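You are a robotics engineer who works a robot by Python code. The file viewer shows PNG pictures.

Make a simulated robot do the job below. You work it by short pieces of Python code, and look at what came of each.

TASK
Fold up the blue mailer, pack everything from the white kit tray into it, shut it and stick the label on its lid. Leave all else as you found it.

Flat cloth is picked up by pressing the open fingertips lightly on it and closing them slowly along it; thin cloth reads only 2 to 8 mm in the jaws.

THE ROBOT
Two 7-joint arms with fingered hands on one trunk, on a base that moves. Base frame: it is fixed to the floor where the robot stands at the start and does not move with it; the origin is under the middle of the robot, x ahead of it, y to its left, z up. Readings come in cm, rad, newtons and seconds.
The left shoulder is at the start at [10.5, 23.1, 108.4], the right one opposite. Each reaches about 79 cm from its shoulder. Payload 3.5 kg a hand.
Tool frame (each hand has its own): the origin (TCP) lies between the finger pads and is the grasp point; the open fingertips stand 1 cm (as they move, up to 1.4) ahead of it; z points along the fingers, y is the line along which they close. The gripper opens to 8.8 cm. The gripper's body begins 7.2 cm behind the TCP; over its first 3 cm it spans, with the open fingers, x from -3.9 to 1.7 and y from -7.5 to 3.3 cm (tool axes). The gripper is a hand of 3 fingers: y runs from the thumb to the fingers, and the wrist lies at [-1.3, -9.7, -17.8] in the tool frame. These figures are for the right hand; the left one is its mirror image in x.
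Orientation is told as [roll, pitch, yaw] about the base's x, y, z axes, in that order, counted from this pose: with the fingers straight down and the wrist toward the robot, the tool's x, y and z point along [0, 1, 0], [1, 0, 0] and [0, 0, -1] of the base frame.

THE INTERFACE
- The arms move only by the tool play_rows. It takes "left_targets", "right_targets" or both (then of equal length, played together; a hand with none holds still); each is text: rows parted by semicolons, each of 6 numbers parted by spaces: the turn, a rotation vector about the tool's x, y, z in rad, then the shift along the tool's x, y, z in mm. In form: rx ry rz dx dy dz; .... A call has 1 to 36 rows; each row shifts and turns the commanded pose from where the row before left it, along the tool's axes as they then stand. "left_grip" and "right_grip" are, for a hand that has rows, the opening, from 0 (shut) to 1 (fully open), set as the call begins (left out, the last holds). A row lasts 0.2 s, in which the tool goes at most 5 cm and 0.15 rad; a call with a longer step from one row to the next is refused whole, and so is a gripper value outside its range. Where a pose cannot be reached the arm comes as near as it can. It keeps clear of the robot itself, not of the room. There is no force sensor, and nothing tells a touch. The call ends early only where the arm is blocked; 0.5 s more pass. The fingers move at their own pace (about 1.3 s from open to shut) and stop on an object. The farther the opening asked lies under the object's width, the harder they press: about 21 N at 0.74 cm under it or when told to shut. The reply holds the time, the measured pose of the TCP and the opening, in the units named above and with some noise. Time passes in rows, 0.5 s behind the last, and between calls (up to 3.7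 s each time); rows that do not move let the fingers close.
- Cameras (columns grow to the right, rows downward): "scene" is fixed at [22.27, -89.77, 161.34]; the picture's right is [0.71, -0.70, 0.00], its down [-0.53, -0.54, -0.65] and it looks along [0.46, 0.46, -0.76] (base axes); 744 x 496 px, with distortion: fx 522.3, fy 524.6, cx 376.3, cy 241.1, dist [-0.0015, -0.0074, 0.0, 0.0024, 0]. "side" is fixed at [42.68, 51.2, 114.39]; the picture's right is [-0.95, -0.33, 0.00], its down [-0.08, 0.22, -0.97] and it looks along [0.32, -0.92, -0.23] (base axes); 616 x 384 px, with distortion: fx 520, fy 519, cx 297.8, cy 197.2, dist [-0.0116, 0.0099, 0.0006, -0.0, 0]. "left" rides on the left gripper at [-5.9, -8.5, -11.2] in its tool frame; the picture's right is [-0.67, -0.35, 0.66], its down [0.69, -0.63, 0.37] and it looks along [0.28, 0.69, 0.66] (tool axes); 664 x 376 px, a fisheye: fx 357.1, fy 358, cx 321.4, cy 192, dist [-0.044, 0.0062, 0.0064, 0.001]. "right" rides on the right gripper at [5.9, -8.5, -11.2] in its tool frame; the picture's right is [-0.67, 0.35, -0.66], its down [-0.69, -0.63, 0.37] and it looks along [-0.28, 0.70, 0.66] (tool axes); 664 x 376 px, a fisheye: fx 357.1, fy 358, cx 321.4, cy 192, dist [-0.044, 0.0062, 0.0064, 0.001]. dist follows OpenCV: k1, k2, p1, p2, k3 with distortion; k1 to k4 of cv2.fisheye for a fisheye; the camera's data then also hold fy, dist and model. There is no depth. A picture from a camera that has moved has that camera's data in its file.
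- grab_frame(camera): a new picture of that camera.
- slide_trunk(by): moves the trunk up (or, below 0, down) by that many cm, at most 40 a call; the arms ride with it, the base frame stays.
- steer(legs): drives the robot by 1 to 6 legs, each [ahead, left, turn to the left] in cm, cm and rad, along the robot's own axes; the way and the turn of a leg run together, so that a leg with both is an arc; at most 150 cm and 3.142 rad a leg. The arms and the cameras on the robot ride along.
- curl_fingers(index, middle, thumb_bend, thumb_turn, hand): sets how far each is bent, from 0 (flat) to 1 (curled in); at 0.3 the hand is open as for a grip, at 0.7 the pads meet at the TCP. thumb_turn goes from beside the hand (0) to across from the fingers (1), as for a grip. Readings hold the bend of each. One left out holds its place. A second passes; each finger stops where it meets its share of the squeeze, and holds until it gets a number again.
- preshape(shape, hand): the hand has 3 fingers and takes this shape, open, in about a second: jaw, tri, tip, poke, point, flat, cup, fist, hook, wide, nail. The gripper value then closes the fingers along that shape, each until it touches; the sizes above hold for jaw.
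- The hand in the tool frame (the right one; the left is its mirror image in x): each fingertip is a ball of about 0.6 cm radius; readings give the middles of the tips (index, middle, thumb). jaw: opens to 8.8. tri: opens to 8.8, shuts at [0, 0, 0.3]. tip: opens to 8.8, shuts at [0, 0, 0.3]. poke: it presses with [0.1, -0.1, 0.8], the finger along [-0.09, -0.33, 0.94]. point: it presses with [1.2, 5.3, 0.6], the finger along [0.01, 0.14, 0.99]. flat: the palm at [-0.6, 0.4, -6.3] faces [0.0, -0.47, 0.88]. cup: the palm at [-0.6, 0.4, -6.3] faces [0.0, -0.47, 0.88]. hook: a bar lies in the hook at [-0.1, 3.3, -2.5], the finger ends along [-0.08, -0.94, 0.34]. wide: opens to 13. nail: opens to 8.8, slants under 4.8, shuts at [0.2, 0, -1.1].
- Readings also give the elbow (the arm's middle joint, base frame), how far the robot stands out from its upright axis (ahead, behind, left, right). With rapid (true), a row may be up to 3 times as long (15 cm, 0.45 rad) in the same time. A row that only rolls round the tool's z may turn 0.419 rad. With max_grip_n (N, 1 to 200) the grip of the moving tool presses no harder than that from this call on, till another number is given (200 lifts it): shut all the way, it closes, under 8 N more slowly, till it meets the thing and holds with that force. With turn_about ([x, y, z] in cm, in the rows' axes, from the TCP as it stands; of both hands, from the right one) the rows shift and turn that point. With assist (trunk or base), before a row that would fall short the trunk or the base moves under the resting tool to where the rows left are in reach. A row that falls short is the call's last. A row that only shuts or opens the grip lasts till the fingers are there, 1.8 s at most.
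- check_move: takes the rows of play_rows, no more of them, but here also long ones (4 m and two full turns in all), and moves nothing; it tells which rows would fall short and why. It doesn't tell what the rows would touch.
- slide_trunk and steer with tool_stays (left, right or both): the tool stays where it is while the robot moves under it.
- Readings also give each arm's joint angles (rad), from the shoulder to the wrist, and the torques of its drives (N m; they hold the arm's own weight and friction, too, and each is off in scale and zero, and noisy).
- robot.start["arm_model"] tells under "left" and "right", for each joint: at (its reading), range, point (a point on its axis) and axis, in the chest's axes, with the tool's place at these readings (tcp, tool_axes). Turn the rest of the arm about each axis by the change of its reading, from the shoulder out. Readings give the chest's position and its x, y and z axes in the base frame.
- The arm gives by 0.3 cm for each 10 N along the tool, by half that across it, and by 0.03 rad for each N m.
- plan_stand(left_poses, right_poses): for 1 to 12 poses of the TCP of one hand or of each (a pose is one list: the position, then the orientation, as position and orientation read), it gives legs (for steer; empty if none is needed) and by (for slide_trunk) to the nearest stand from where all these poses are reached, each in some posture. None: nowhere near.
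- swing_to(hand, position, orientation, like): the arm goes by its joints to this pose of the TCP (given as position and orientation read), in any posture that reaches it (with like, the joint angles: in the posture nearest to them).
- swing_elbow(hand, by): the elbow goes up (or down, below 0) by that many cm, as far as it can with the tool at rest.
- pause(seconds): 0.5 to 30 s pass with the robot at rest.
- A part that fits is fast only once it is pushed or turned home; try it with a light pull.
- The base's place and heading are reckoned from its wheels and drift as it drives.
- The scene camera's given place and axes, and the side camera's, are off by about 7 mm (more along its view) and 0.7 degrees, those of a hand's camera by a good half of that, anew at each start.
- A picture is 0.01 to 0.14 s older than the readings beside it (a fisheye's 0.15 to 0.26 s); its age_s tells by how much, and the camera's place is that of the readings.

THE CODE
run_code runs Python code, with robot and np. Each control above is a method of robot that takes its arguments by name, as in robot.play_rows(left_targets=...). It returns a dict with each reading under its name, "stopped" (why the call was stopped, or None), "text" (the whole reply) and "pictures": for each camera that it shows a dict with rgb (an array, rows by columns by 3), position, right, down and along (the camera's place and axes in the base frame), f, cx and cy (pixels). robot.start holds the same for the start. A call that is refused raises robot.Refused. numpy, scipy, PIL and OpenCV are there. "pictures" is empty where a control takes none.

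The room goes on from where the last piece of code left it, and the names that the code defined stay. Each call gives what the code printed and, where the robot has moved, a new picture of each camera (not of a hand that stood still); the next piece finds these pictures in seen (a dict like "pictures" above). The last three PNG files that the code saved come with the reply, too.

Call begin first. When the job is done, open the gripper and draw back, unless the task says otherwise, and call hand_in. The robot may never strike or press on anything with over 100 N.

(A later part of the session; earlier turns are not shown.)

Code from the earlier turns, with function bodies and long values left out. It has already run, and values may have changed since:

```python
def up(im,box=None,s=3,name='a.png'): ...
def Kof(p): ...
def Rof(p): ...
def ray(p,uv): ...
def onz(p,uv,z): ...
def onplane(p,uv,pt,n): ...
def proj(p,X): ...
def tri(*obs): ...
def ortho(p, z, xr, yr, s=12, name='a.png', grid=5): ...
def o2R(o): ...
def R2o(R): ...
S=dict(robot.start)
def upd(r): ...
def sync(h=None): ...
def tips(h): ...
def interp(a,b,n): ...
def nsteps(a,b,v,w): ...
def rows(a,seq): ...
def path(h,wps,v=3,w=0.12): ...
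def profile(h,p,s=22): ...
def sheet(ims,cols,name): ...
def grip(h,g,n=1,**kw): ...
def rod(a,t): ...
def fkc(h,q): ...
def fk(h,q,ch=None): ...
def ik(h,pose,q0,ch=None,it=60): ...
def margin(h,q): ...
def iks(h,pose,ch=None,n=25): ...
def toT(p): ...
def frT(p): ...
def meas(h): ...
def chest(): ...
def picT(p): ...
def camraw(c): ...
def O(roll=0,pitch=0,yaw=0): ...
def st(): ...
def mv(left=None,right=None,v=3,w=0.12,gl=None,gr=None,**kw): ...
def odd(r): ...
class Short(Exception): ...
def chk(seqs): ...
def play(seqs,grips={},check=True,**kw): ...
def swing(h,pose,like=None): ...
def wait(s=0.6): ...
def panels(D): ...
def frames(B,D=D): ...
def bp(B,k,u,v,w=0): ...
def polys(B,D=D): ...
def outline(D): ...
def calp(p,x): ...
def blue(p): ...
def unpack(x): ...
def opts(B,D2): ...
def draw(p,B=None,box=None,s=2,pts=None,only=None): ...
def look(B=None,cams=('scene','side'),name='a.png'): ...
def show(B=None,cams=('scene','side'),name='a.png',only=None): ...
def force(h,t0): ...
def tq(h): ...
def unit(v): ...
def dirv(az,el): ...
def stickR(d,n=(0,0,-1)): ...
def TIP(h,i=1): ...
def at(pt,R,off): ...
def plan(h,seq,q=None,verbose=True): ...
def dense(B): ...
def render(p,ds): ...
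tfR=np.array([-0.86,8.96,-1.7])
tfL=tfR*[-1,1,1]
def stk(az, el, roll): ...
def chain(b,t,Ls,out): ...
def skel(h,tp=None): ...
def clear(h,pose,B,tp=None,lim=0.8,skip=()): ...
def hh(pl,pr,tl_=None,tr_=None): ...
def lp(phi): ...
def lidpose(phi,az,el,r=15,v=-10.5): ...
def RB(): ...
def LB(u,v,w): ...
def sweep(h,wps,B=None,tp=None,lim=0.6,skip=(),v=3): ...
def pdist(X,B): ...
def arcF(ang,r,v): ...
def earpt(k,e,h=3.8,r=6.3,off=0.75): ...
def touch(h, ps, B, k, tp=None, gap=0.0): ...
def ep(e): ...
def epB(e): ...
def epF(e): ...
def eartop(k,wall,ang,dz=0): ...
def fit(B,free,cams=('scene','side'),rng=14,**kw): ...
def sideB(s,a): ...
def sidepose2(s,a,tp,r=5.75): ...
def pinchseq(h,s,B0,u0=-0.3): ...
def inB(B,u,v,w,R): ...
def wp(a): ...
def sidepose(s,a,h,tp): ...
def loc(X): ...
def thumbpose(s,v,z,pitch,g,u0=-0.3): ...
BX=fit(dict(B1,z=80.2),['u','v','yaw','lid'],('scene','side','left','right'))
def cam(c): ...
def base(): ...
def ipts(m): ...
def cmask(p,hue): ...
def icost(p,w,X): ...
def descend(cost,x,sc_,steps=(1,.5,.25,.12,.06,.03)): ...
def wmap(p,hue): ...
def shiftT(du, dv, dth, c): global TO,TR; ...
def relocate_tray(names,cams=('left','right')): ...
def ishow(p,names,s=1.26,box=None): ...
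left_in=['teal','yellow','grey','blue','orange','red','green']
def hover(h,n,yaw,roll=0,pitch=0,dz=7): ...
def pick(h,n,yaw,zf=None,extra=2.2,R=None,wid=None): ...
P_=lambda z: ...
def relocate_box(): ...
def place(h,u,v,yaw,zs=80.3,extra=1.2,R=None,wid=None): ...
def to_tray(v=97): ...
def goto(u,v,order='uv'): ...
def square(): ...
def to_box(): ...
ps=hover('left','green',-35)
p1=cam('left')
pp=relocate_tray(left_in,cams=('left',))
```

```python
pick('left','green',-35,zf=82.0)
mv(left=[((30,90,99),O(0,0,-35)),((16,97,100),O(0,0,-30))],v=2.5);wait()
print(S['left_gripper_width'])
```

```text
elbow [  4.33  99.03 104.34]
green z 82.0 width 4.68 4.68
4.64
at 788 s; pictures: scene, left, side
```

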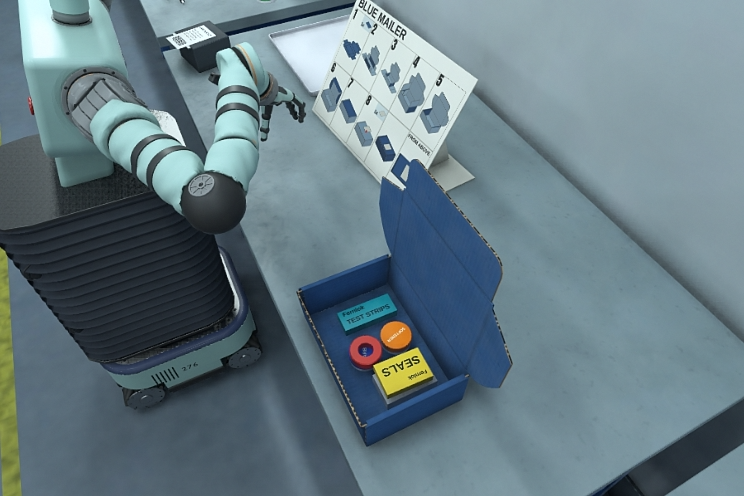

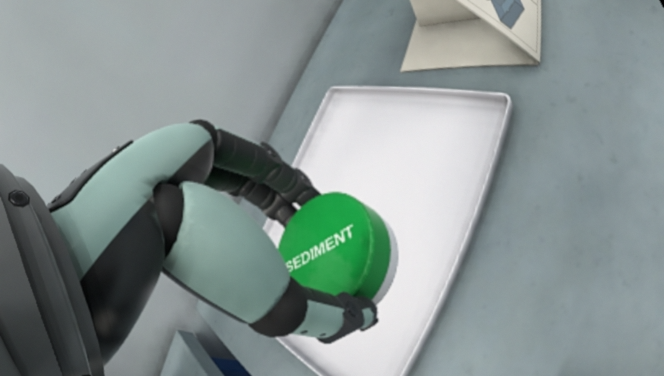

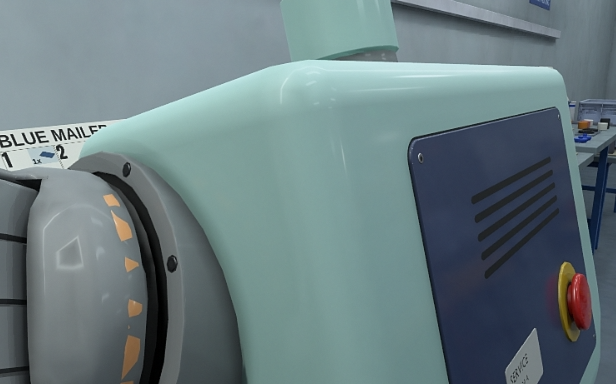

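```python
mv(left=((16,116,104),O(0,0,-35)),right=((2,40,104),O(0,-25,20)),v=2.5);wait()
pa=cam('left');pc=cam('right')
mv(left=((-3,124,103),O(0,0,-35)),v=2.5);wait()
pb=cam('left')
LABV=[pb]
sheet([draw(pa,None,None,1.26),draw(pb,None,None,1.26),draw(pc,None,None,1.26)],2,'a.png')
```

```text
at 794 s; pictures: scene, right, left, side, a.png
```

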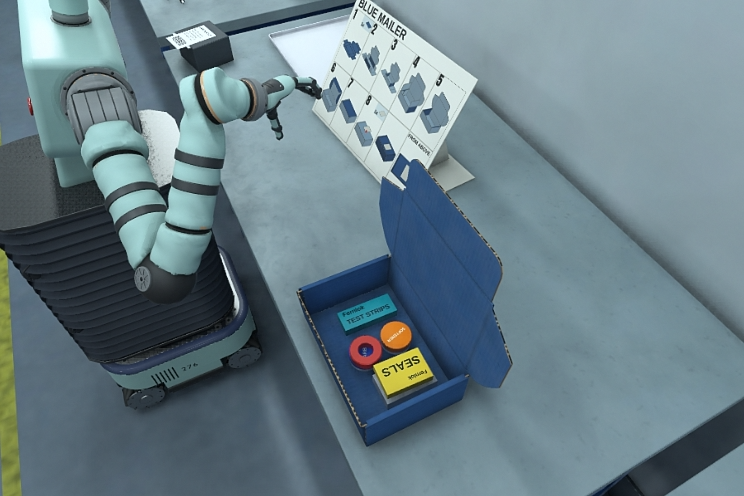

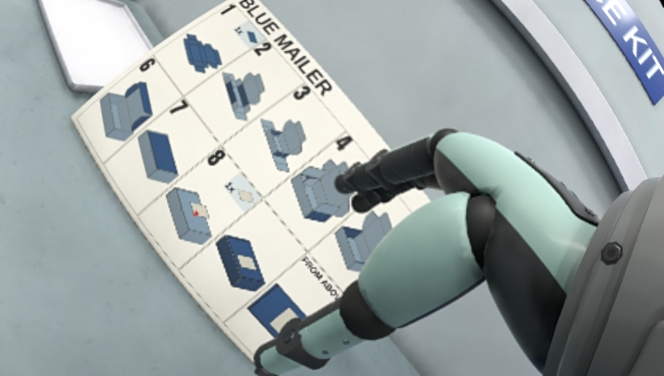

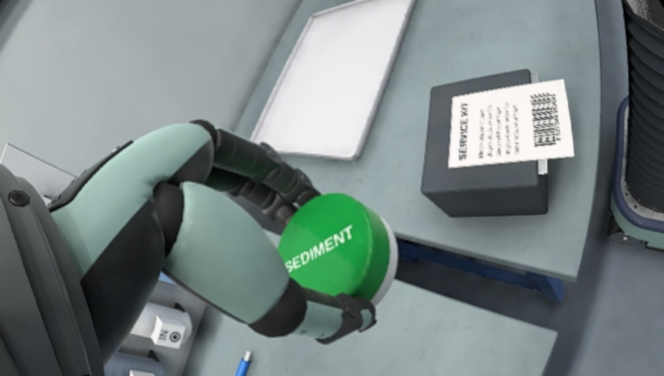

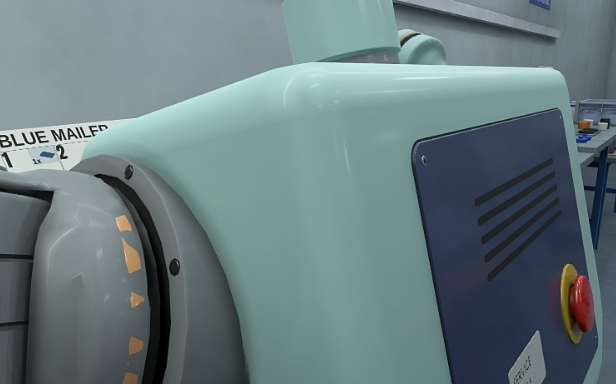

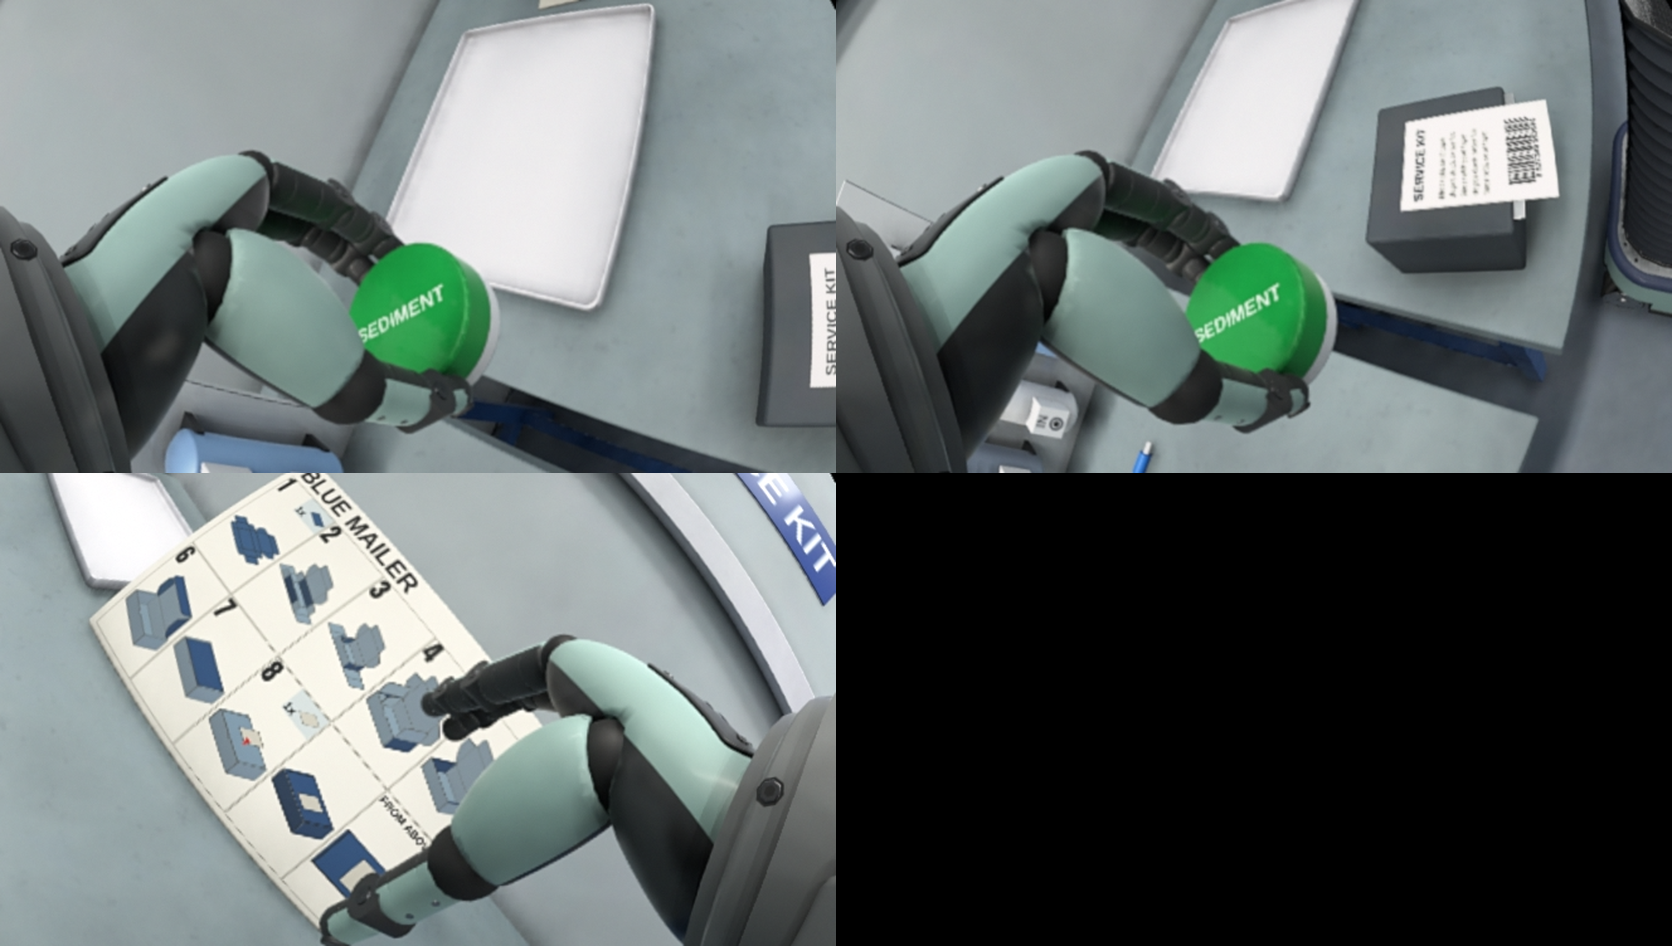

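```python
mv(left=((3,98,101),O(0,0,-25)),right=((2,54,100),O(0,0,25)),v=2.5)
to_box()
print(clear('left',at(LB(3.7,0.6,0)*[1,1,0]+[0,0,84.5],RB()@O(0,0,-58),[.2,0,.25]),BX,lim=1.5,skip=('base','table')))
```

```text
base [-50.3   75.64  -0.03]
base [-49.42   2.65   0.02]
{'u': -1.0, 'v': 2.32, 'yaw': -1.98}
(np.float64(-48.71909881061497), np.float64(1.8603323758295813), np.float64(0.038306585039886654)) 4.56 8.76
middle-B 0.9, middle-lid 1.0
at 808 s; pictures: scene, right, left, side, a.png
```

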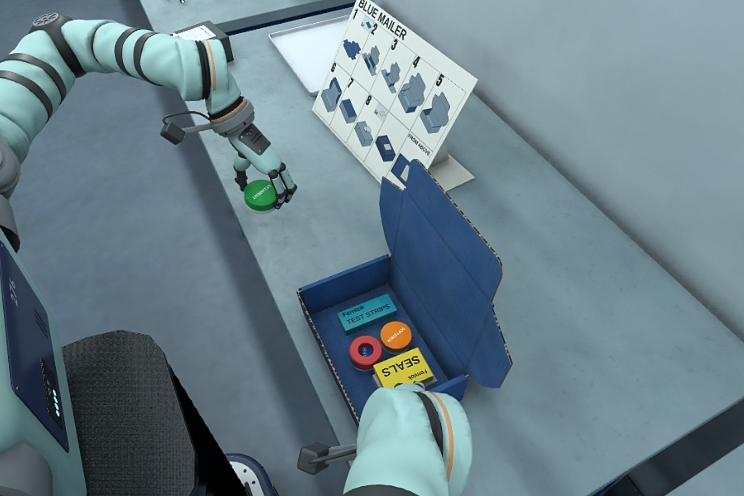

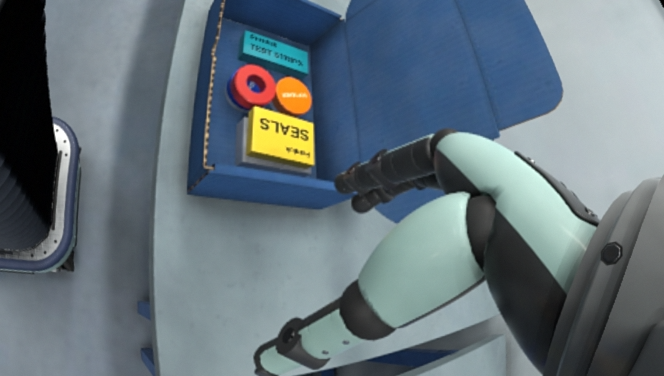

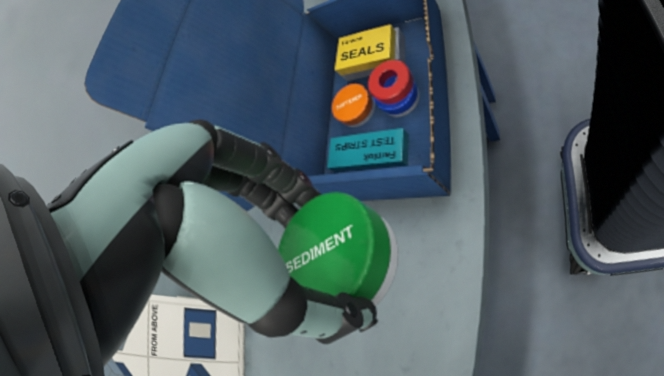

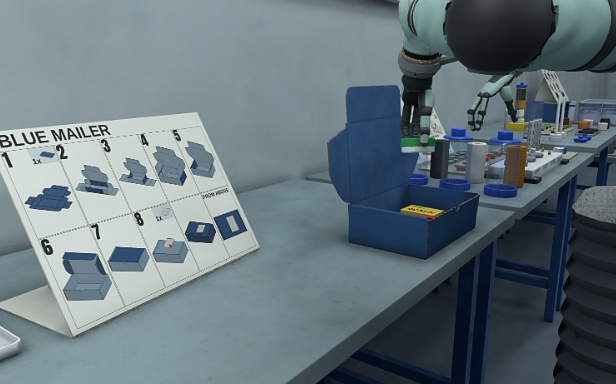

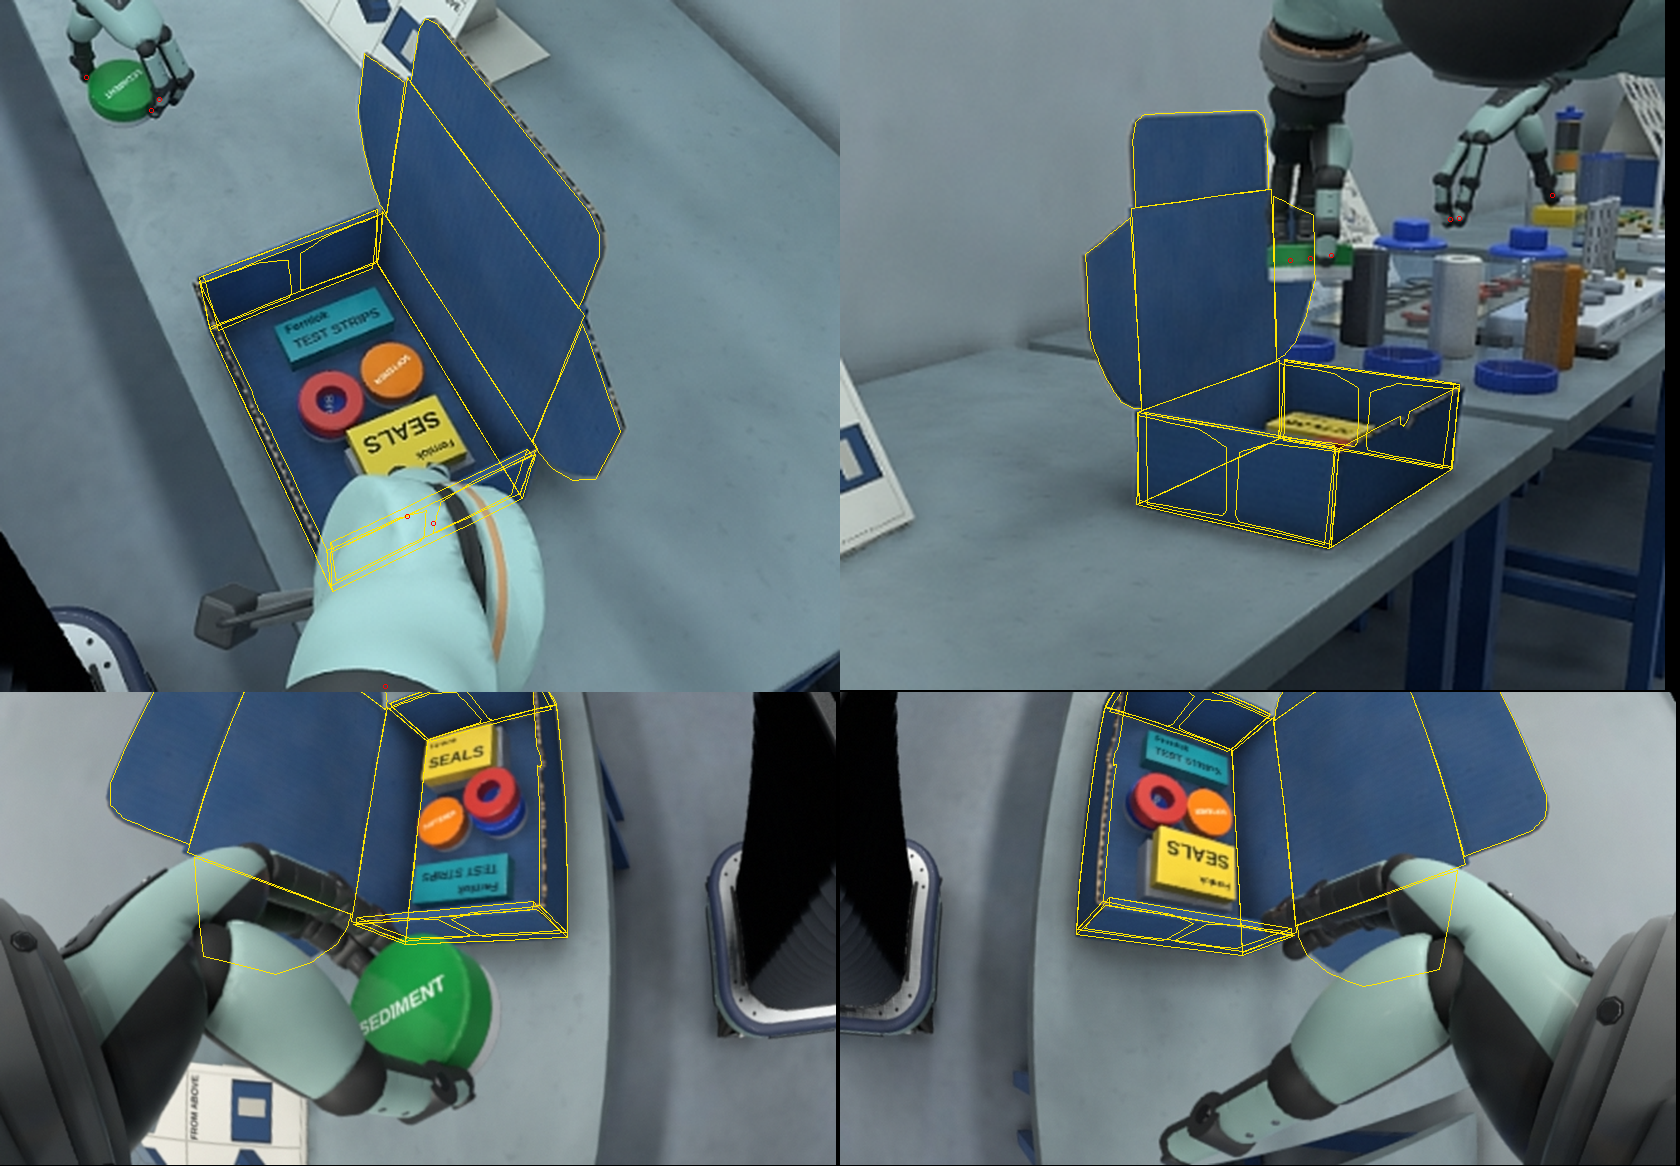

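```python
place('left',3.6,0.6,-62,zs=82.8)
wait();look(BX,('scene','side','left','right'))
```

```text
at 820 s; pictures: scene, left, side, a.png
```

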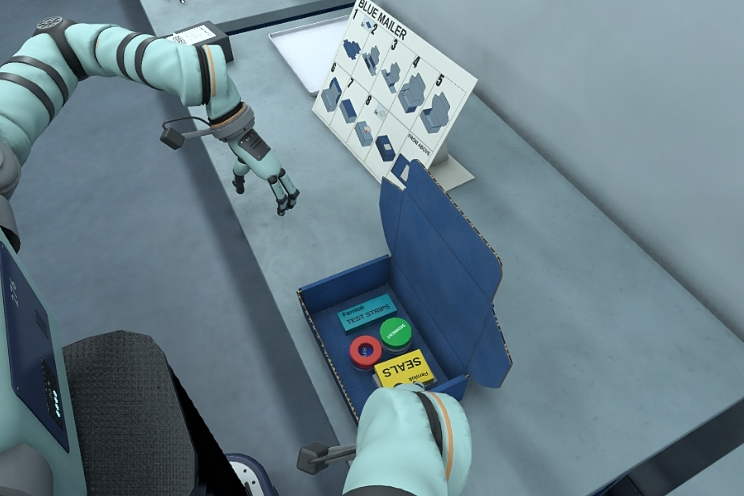

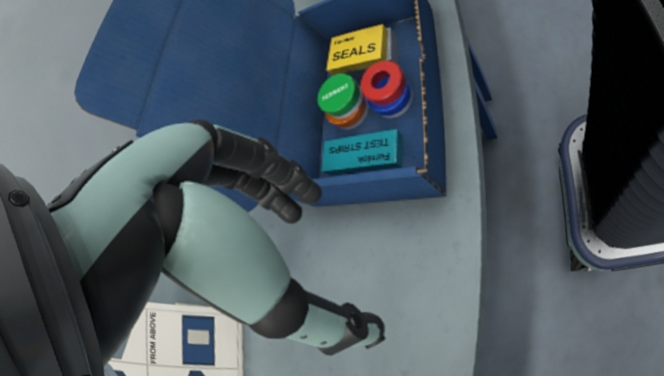

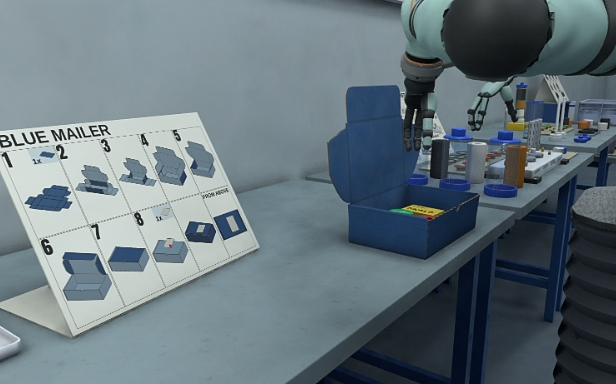

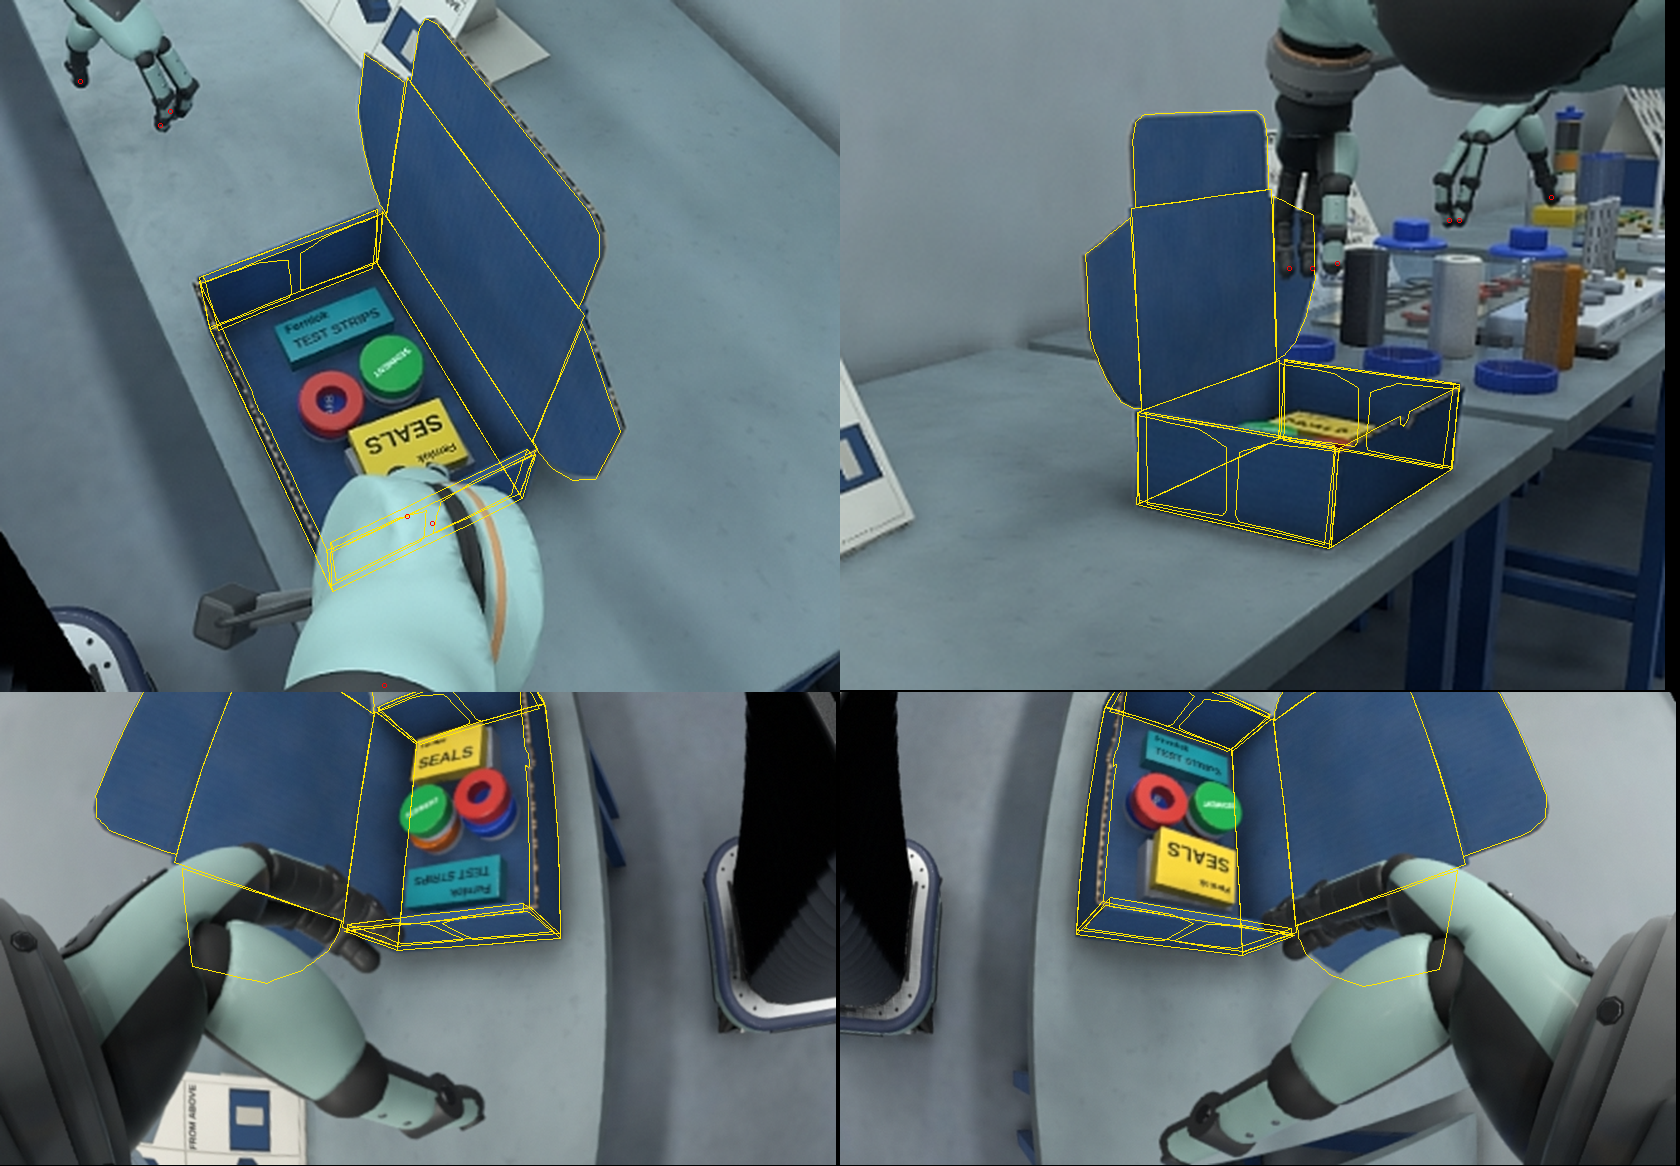

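```python
print(tfL,tfR)
tpF={'right':np.array([[1.2,8.5,-1.7],[-0.86,8.96,-1.7],[3.5,-3.0,-3.5]])}
JAW={'right':np.array([[0.48,4.97,0.18],[-1.04,4.97,0.37],[0.02,-4.95,0.09]])};JAW['left']=JAW['right']*[-1,1,1]
upd(robot.preshape(shape='flat',hand='left'));sync();FL={'left':np.array(S['left_fingertips'])};FL['right']=FL['left']*[-1,1,1];print(FL)
def brace(h,B,s=11,v=5,az=-30,el=-3,back=0):
    R=stk(az,el,0);ps=at(bp(B,'lid',16.2+s,v,0.75+back),R,FL[h][1]);return ps
pb_=brace('left',BX);print(pb_[0],clear('left',pb_,dict(BX,T=105),FL['left'],lim=2))
plan('left',path('left',[brace('left',BX,back=6),pb_]))
def tuckpose(B,th,R,r=5.3,v=-6,gap=0):
    Bt=dict(B,T=th);ps=at(bp(Bt,'T',32.6+r,v,-0.75-gap),R,JAW['right'][:2].mean(0));return ps
for R_ in(O(0,0,15),O(0,-15,15),O(0,-25,20)):
  for th in(0,30,60,90,105):
    ps=tuckpose(BX,th,R_);print(th,ps[0].round(1),clear('right',ps,dict(BX,T=th),JAW['right'],lim=1),hh(pb_,ps,FL['left'],JAW['right']))
  p0=tuckpose(BX,0,R_,gap=1)
  plan('right',path('right',[(p0[0]+[-15,-10,6],R_),(p0[0]+[0,0,5],R_),p0]+[tuckpose(BX,t,R_) for t in range(0,106,15)]))
```

```text
[ 0.86  8.96 -1.7 ] [-0.86  8.96 -1.7 ]
{'left': array([[-0.86,  7.78, -1.71],
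       [ 1.01,  8.51, -1.21],
       [-4.11,  4.46, -3.82]]), 'right': array([[ 0.86,  7.78, -1.71],
       [-1.01,  8.51, -1.21],
       [ 4.11,  4.46, -3.82]])}
[ 3.03  9.56 92.77] middletip-lid -0.0, middle-lid 0.3, indextip-lid 1.7, index-T 1.8, middle-T 1.8
left ok margin 0.18 lowest elbow/wrist 94.5 [ 0.51  0.62 -0.68  1.97  0.28 -0.74  0.87]
0 [  6.   -4.6 109.8] index-T -0.3, indextip-T -0.2, middletip-T 0.2, middle-T 0.4 ('index', 'indextip', np.float64(13.3))
30 [  3.3  -4.6 109.7] indextip-T -0.1, index-T 0.1, middletip-T 0.1, middle-T 0.5 ('index', 'indextip', np.float64(12.5))
60 [  0.9  -4.5 108.2] indextip-T -0.0, middletip-T 0.0, index-T 0.4, middle-T 0.5 ('index', 'indextip', np.float64(11.4))
90 [ -0.4  -4.5 105.7] middletip-T -0.1, indextip-T 0.1, middle-T 0.3, index-T 0.5 ('thumbtip', 'indextip', np.float64(9.8))
105 [ -0.5  -4.5 104.4] middletip-T -0.1, indextip-T 0.1, middle-T 0.2, index-T 0.6 ('thumbtip', 'indextip', np.float64(9.0))
ik fail at 9 of 23 0.149 [-0.8   2.54  1.2   1.89  1.9  -1.02  1.29]
0 [  6.1  -4.6 108.5] index-T -0.6, indextip-T -0.2, middletip-T 0.2, middle-T 0.3 ('thumbtip', 'thumbtip', np.float64(12.9))
30 [  3.4  -4.5 108.4] indextip-T -0.2, index-T -0.0, middletip-T 0.2, middle-T 0.5 ('index', 'indextip', np.float64(12.5))
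60 [  1.   -4.5 106.9] indextip-T -0.1, middletip-T 0.1, index-T 0.3, middle-T 0.5 ('index', 'indextip', np.float64(11.4))
90 [ -0.3  -4.5 104.4] middletip-T -0.1, indextip-T 0.1, middle-T 0.4, index-T 0.5 ('thumbtip', 'indextip', np.float64(9.8))
105 [ -0.4  -4.5 103.1] middletip-T -0.1, indextip-T 0.1, middle-T 0.3, index-T 0.6 ('thumbtip', 'indextip', np.float64(9.0))
ik fail at 11 of 24 0.079 [-1.12  2.54  1.48  2.01  1.35 -1.03  1.59]
0 [  6.5  -4.9 107.7] index-T -0.8, indextip-T -0.3, middle-T -0.0, middletip-T 0.3 ('thumbtip', 'thumbtip', np.float64(12.5))
30 [  3.7  -4.9 107.5] indextip-T -0.2, index-T -0.2, middletip-T 0.2, middle-T 0.5 ('index', 'indextip', np.float64(12.6))
60 [  1.4  -4.8 106.1] indextip-T -0.1, middletip-T 0.1, index-T 0.2, middle-T 0.5 ('index', 'indextip', np.float64(11.4))
90 [  0.1  -4.8 103.6] middletip-T -0.1, indextip-T 0.1, middle-T 0.4, index-T 0.5 ('thumbtip', 'indextip', np.float64(9.8))
105 [ -0.   -4.8 102.2] middletip-T -0.1, indextip-T 0.1, middle-T 0.3, index-T 0.6 ('thumbtip', 'indextip', np.float64(9.0))
ik fail at 6 of 24 0.025 [-1.12  2.12  1.44  2.48  1.09 -0.99  1.68]
at 821 s; pictures: scene, left, side
```

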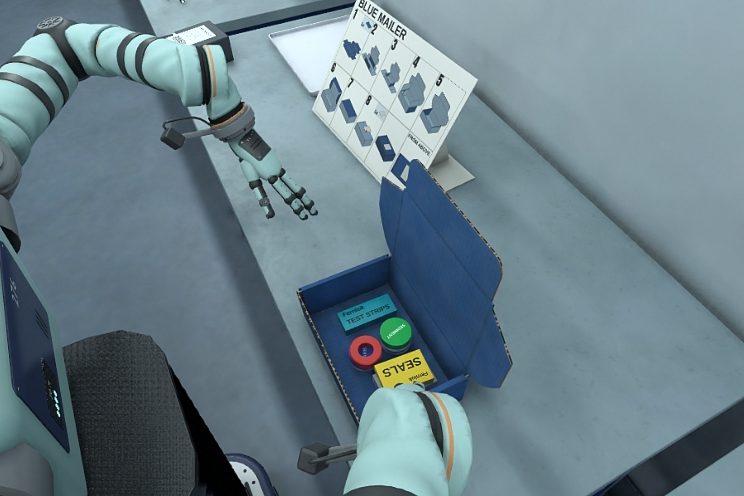

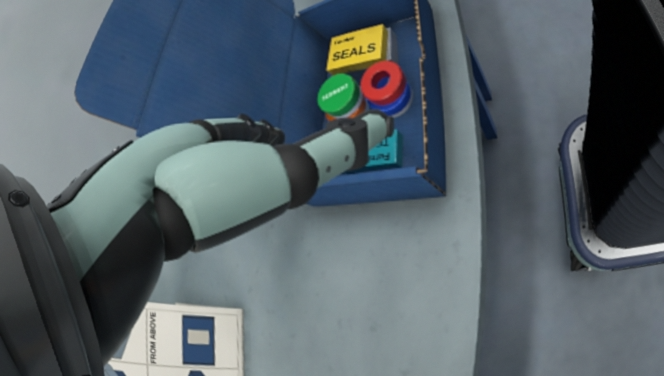

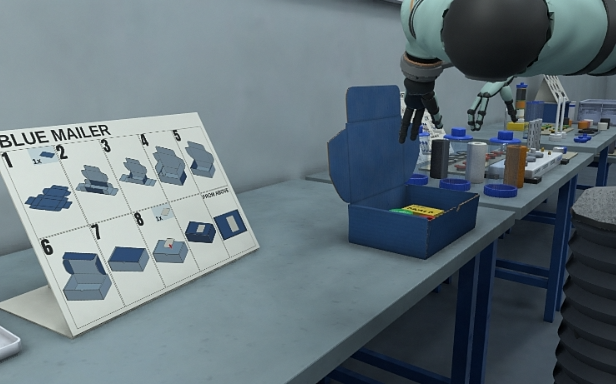

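```python
wait(0.5);FL={'left':np.array(S['left_fingertips'])};FL['right']=FL['left']*[-1,1,1];print(FL['left'])
pb_=brace('left',BX)
for o in((30,0,10),(45,0,10),(45,0,0),(30,-10,20),(50,-10,10)):
  R_=O(*o);print(o)
  for th in(0,50,105):
    ps=tuckpose(BX,th,R_);print('  ',th,ps[0].round(1),clear('right',ps,dict(BX,T=th),JAW['right'],lim=.5),hh(pb_,ps,FL['left'],JAW['right']))
  p0=tuckpose(BX,0,R_,gap=1)
  plan('right',path('right',[(p0[0]+[-3,-14,3],R_),(p0[0]+[0,-2,4],R_),p0]+[tuckpose(BX,t,R_) for t in range(0,106,15)]))
```

```text
[[-0.86  7.78 -1.71]
 [ 0.91  8.89 -1.59]
 [-3.54  4.62 -3.96]]
(30, 0, 10)
   0 [  6.   -4.3 109.9] indextip-T -0.2, index-T -0.1, middletip-T 0.2, middle-T 0.4 ('middle', 'indextip', np.float64(14.0))
   50 [  1.6  -4.3 108.9] middletip-T -0.2, middle-T 0.2, indextip-T 0.2 ('index', 'indextip', np.float64(12.6))
   105 [ -0.5  -4.3 104.5] middletip-T -0.5, middle-T -0.2, indextip-T 0.5 ('thumbtip', 'indextip', np.float64(9.9))
ik fail at 11 of 23 0.059 [-1.12  2.54  1.33  1.67  2.11 -0.63  1.  ]
(45, 0, 10)
   0 [  6.   -4.4 109.9] indextip-T -0.1, index-T -0.0, middletip-T 0.1, middle-T 0.4 ('middle', 'middletip', np.float64(14.1))
   50 [  1.6  -4.4 108.9] middletip-T -0.4, middle-T 0.0, indextip-T 0.4 ('index', 'middletip', np.float64(12.7))
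   105 [ -0.5  -4.4 104.5] middletip-T -0.6, middle-T -0.4 ('thumbtip', 'indextip', np.float64(10.1))
ik fail at 9 of 25 0.028 [-1.12  2.31  1.14  1.67  2.83 -0.57  0.28]
(45, 0, 0)
   0 [  6.   -3.6 109.9] indextip-T -0.1, index-T -0.1, middletip-T 0.1, middle-T 0.1 ('thumbtip', 'thumbtip', np.float64(13.9))
   50 [  1.5  -3.5 108.9] middletip-T -0.4, middle-T -0.0, indextip-T 0.4 ('index', 'middletip', np.float64(12.7))
   105 [ -0.6  -3.5 104.5] middletip-T -0.6, middle-T -0.4 ('thumbtip', 'indextip', np.float64(10.1))
ik fail at 15 of 26 0.08 [-1.12  2.54  1.27  1.77  1.76 -0.36  1.48]
(30, -10, 20)
   0 [  6.2  -5.2 109. ] indextip-T -0.3, index-T -0.3, middletip-T 0.3 ('middle', 'indextip', np.float64(14.0))
   50 [  1.8  -5.1 108.1] middletip-T -0.1, indextip-T 0.1, middle-T 0.3, index-T 0.5 ('index', 'indextip', np.float64(12.6))
   105 [ -0.3  -5.1 103.6] middletip-T -0.5, middle-T -0.2 ('thumbtip', 'indextip', np.float64(9.9))
ik fail at 11 of 22 0.092 [-1.12  2.54  1.25  1.69  2.25 -0.37  0.55]
(50, -10, 10)
   0 [  6.   -4.5 109. ] index-T -0.2, indextip-T -0.2, middle-T 0.1, middletip-T 0.2 ('thumbtip', 'thumbtip', np.float64(13.8))
   50 [  1.6  -4.4 108.1] middletip-T -0.3, middle-T 0.1, indextip-T 0.3 ('index', 'middletip', np.float64(12.6))
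   105 [ -0.5  -4.4 103.6] middletip-T -0.7, middle-T -0.4 ('thumbtip', 'indextip', np.float64(10.2))
ik fail at 6 of 25 0.03 [-1.12  2.25  1.09  1.81  2.83 -0.52 -0.11]
at 822 s; pictures: scene, left, side
```

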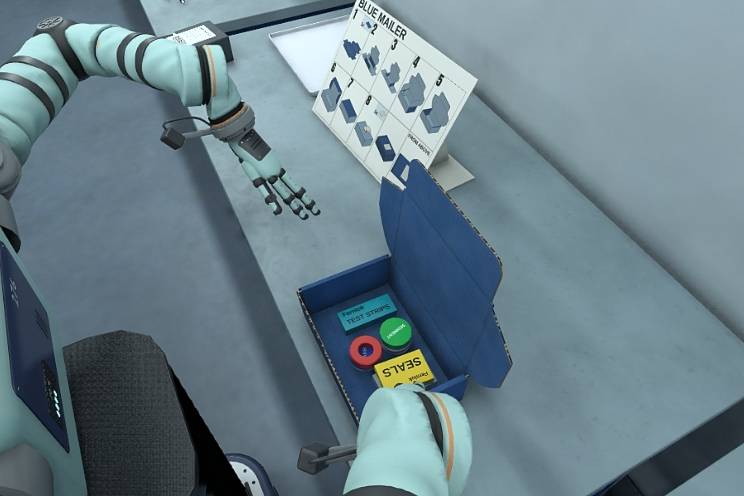

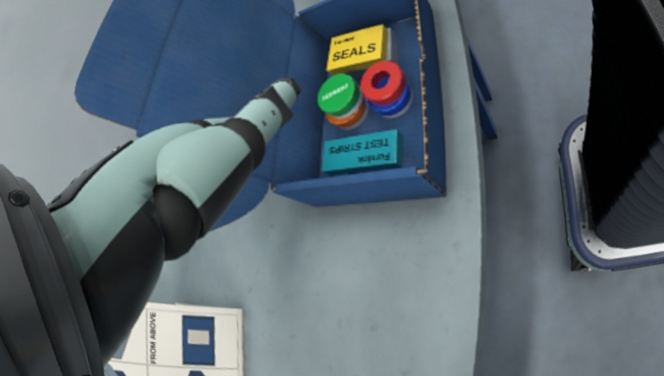

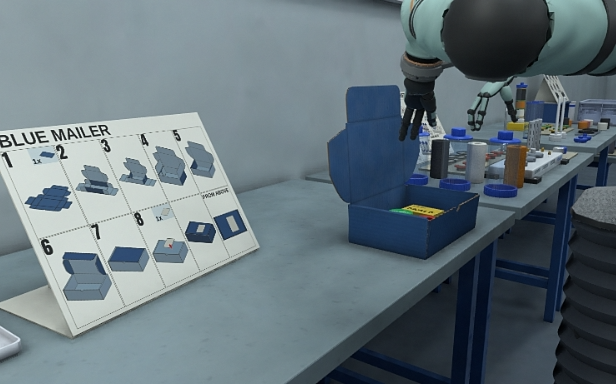

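```python
for o in((0,0,15),(0,-15,15),(30,0,10),(30,-10,20),(50,-10,10)):
  R_=O(*o);print(o)
  p0=tuckpose(BX,0,R_,gap=1)
  sq=path('right',[(p0[0]+[-3,-14,3],R_),(p0[0]+[0,-2,4],R_),p0]+[tuckpose(BX,t,R_) for t in range(0,106,15)])
  print(chk({'right':sq})[1][:300])
  qs=iks('right',p0);print([ (round(margin('right',q),2),q.round(1)) for q in qs[:2]])
```

```text
(0, 0, 15)
right hand would fall short: row 8, 9, 10, 11, 12, 13 (row 8: joint 1, 2 at its end (1 is at the shoulder); short by 0.9 cm and 0.0 rad; another posture of the arm reaches the last pose; with assist the robot looks for a place from which the rows are in reach)
right fingertips at the last pose, as n
[(np.float64(0.79), array([ 1.3,  0.7, -0.7,  1.7,  1.6, -2. ,  1.5])), (np.float64(0.79), array([ 1.3,  0.7, -0.7,  1.7,  1.6, -2. ,  1.5]))]
(0, -15, 15)
right hand would fall short: row 11, 12, 13, 14 (row 11: joint 1, 2 at its end (1 is at the shoulder); short by 2.5 cm and 0.0 rad; another posture of the arm reaches the last pose; with assist the robot looks for a place from which the rows are in reach)
right fingertips at the last pose, as now be
[(np.float64(0.58), array([ 1. ,  0.6, -0.5,  1.9,  1.1, -1.9,  1.4])), (np.float64(0.57), array([ 1.2,  0.8, -0.8,  1.9,  1.2, -1.7,  1.5]))]
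(30, 0, 10)
right hand would fall short: row 12, 13, 14, 15 (row 12: joint 1, 2 at its end (1 is at the shoulder); short by 0.9 cm and 0.0 rad; another posture of the arm reaches the last pose; with assist the robot looks for a place from which the rows are in reach)
right fingertips at the last pose, as now be
[(np.float64(0.74), array([ 1.3,  1. , -0.8,  1.8,  1.6, -1.3,  1.4])), (np.float64(0.74), array([ 1.3,  1. , -0.9,  1.8,  1.6, -1.2,  1.4]))]
(30, -10, 20)
right hand would fall short: row 12, 13, 14 (row 12: joint 1, 2 at its end (1 is at the shoulder); short by 1.8 cm and 0.0 rad; another posture of the arm reaches the last pose; with assist the robot looks for a place from which the rows are in reach)
right fingertips at the last pose, as now bent (
[(np.float64(0.73), array([ 1. ,  0.9, -0.5,  1.8,  1.6, -1.3,  1.1])), (np.float64(0.57), array([ 2. ,  1.1, -2. ,  1.8,  1.9, -0.2,  0.9]))]
(50, -10, 10)
right hand would fall short: row 8, 9, 10, 16, 17 (row 8: joint 1, 5 at its end (1 is at the shoulder); short by 1.7 cm and 0.122 rad; another posture of the arm reaches the last pose; with assist the robot looks for a place from which the rows are in reach)
right fingertips at the last pose, as now
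[(np.float64(0.7), array([ 0.8,  0.5, -0.1,  1.8,  1.4, -1.4,  1.1])), (np.float64(0.67), array([ 1.7,  1.2, -1.7,  1.8, -2.1,  0.1, -1.5]))]
at 822 s; pictures: scene, side
```

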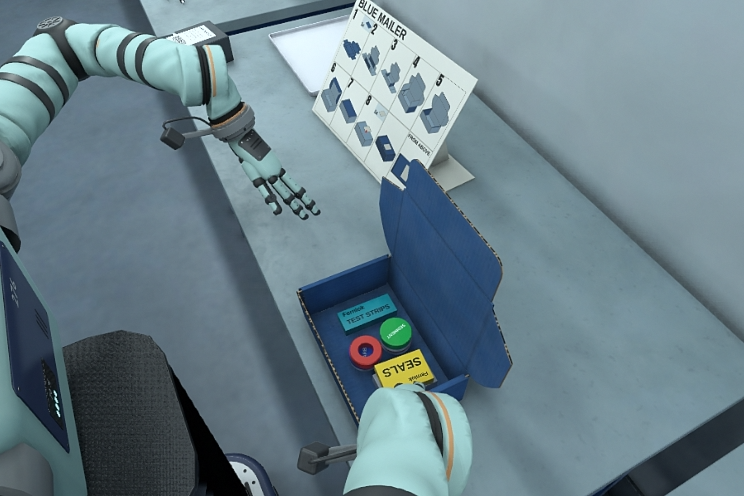

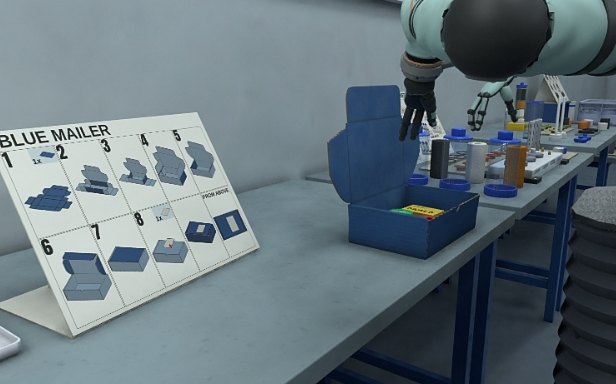

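```python
print(toT(S['right_elbow']))
r=upd(robot.swing_elbow(hand='right',by=-22));sync();print(r['stopped'],toT(S['right_elbow']),S['right_joint angles'])
R_=O(15,0,15)
p0=tuckpose(BX,0,R_,gap=1)
wp_=[(p0[0]+[-3,-14,4],R_),(p0[0]+[0,-1,5],R_),p0]
sq=path('right',wp_+[tuckpose(BX,t,R_) for t in range(0,106,15)])
print(chk({'right':sq})[1][:300]);plan('right',sq);print(sweep('right',wp_,tp=JAW['right']))
```

```text
[-30.87 -42.04 136.44]
None [-30.79 -45.45 130.81] [-1.121, 2.25, 1.204, 2.129, 2.056, -0.888, 0.29]
right hand would fall short: row 10, 11, 12, 13, 14 (row 10: joint 1, 2 at its end (1 is at the shoulder); short by 1.1 cm and 0.0 rad; another posture of the arm reaches the last pose; with assist the robot looks for a place from which the rows are in reach)
right fingertips at the last pose, as no
ik fail at 9 of 22 0.06 [-1.12  2.54  1.42  1.67  2.03 -0.9   0.99]
[]
at 823 s; pictures: scene, side
```

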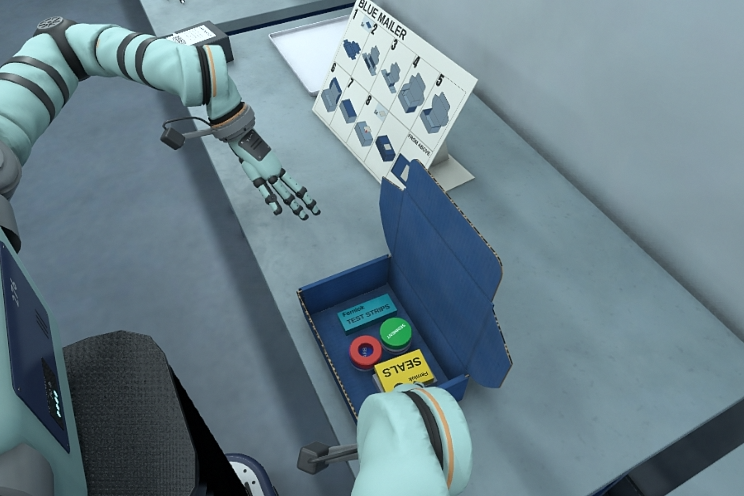

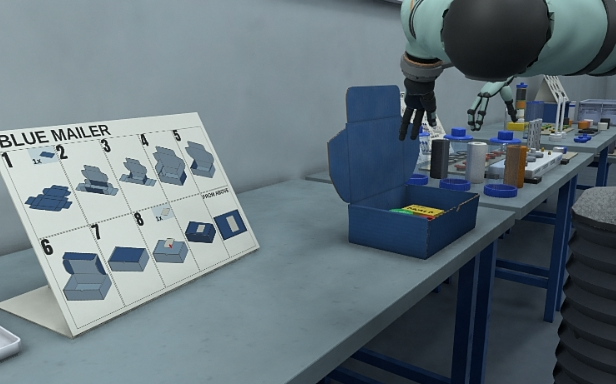

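```python
tgt=(np.array([-10,-28,108.]),O(15,0,15))
mv(right=((-10,-28,106),O(0,5,35)))
q0=np.array(S['right_joint angles']);q1,e=ik('right',tgt,[1.0,1.0,-0.6,2.1,1.6,-1.5,1.0]);print(q0,q1,e)
for f in np.linspace(0,1,7):
    p,R,pts,_=fk('right',q0+(q1-q0)*f);print(p.round(0),pts[3].round(0),clear('right',(p,R),BX,lim=5))
```

```text
[-0.96  1.92  1.09  2.2   2.03 -0.99  0.4 ] [-0.1   1.58  0.43  2.25  1.99 -1.25  0.89] 5.0199715496689645e-05
[-10. -28. 106.] [-40. -50. 129.] 
[-11. -29. 107.] [-41. -50. 128.] 
[-11. -30. 107.] [-42. -51. 127.] 
[-11. -30. 108.] [-42. -51. 125.] 
[-11. -30. 108.] [-42. -52. 123.] 
[-10. -29. 108.] [-42. -52. 121.] 
[-10. -28. 108.] [-41. -52. 119.]
at 825 s; pictures: scene, right, side
```

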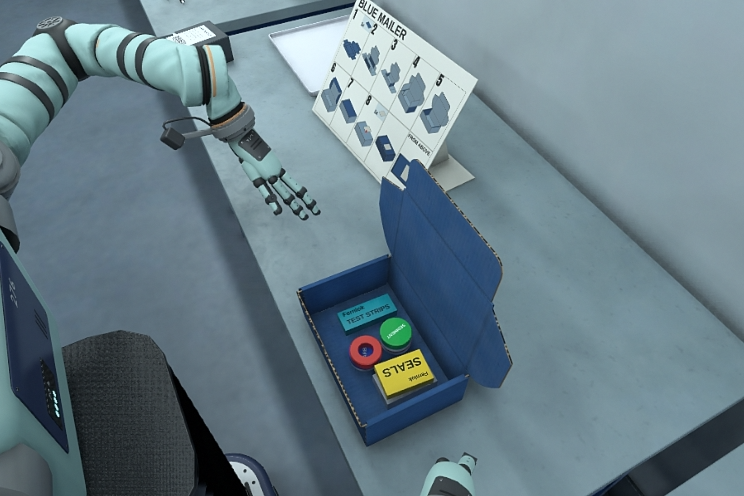

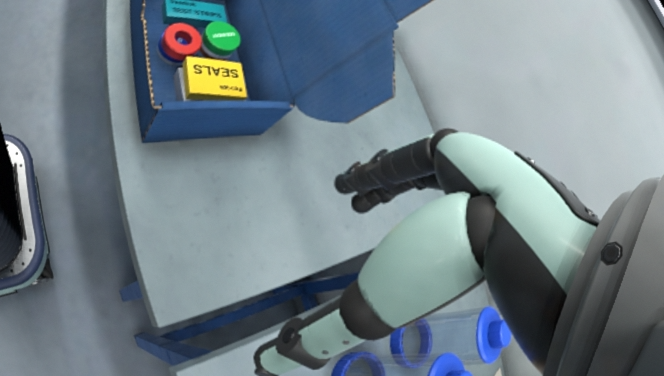

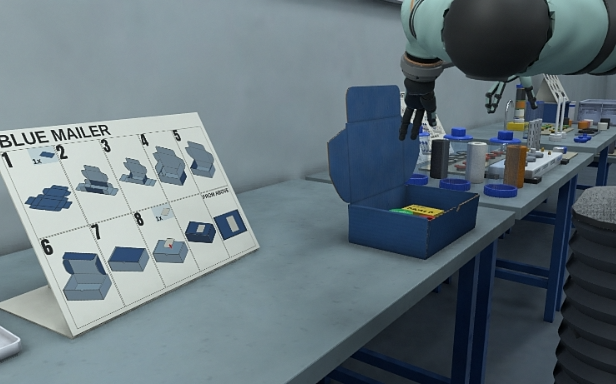

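```python
swing('right',tgt,like=q1);print(S['right_joint angles'],toT(S['right_elbow']))
R_=O(15,0,15)
p0=tuckpose(BX,0,R_,gap=1)
wp_=[(p0[0]+[-3,-14,5],R_),(p0[0]+[0,-1,5],R_),p0]
sq=path('right',wp_+[tuckpose(BX,t,R_) for t in range(0,106,15)])
ok,t=chk({'right':sq});print(t[:300]);plan('right',sq);print(sweep('right',wp_,tp=JAW['right']))
wl_=[brace('left',BX,back=8),brace('left',BX,back=0.5)]
print(sweep('left',wl_),chk({'left':path('left',wl_)})[1][:200])
if ok:
    mv(left=wl_,v=2.5);mv(right=wp_,v=2.5);wait();look(BX,('scene','side','left','right'))
```

```text
[-0.195, 1.607, 0.548, 2.258, 2.033, -1.236, 0.887] [-41.18 -52.18 119.86]
every row is in reach
right fingertips at the last pose, as now bent (base frame): [[54.0, -66.5, 104.4], [54.0, -67.9, 103.9], [44.1, -66.2, 104.4]]
ik fail at 9 of 22 0.053 [-1.12  2.54  1.47  1.65  2.05 -0.95  0.99]
[]
[(10, 'middletip-lid 0.5')] every row is in reach
left fingertips at the last pose, as now bent (base frame): [[59.4, -58.9, 98.7], [61.4, -58.3, 99.4], [55.1, -57.5, 98.6]]
at 834 s; pictures: scene, right, left, side, a.png
```

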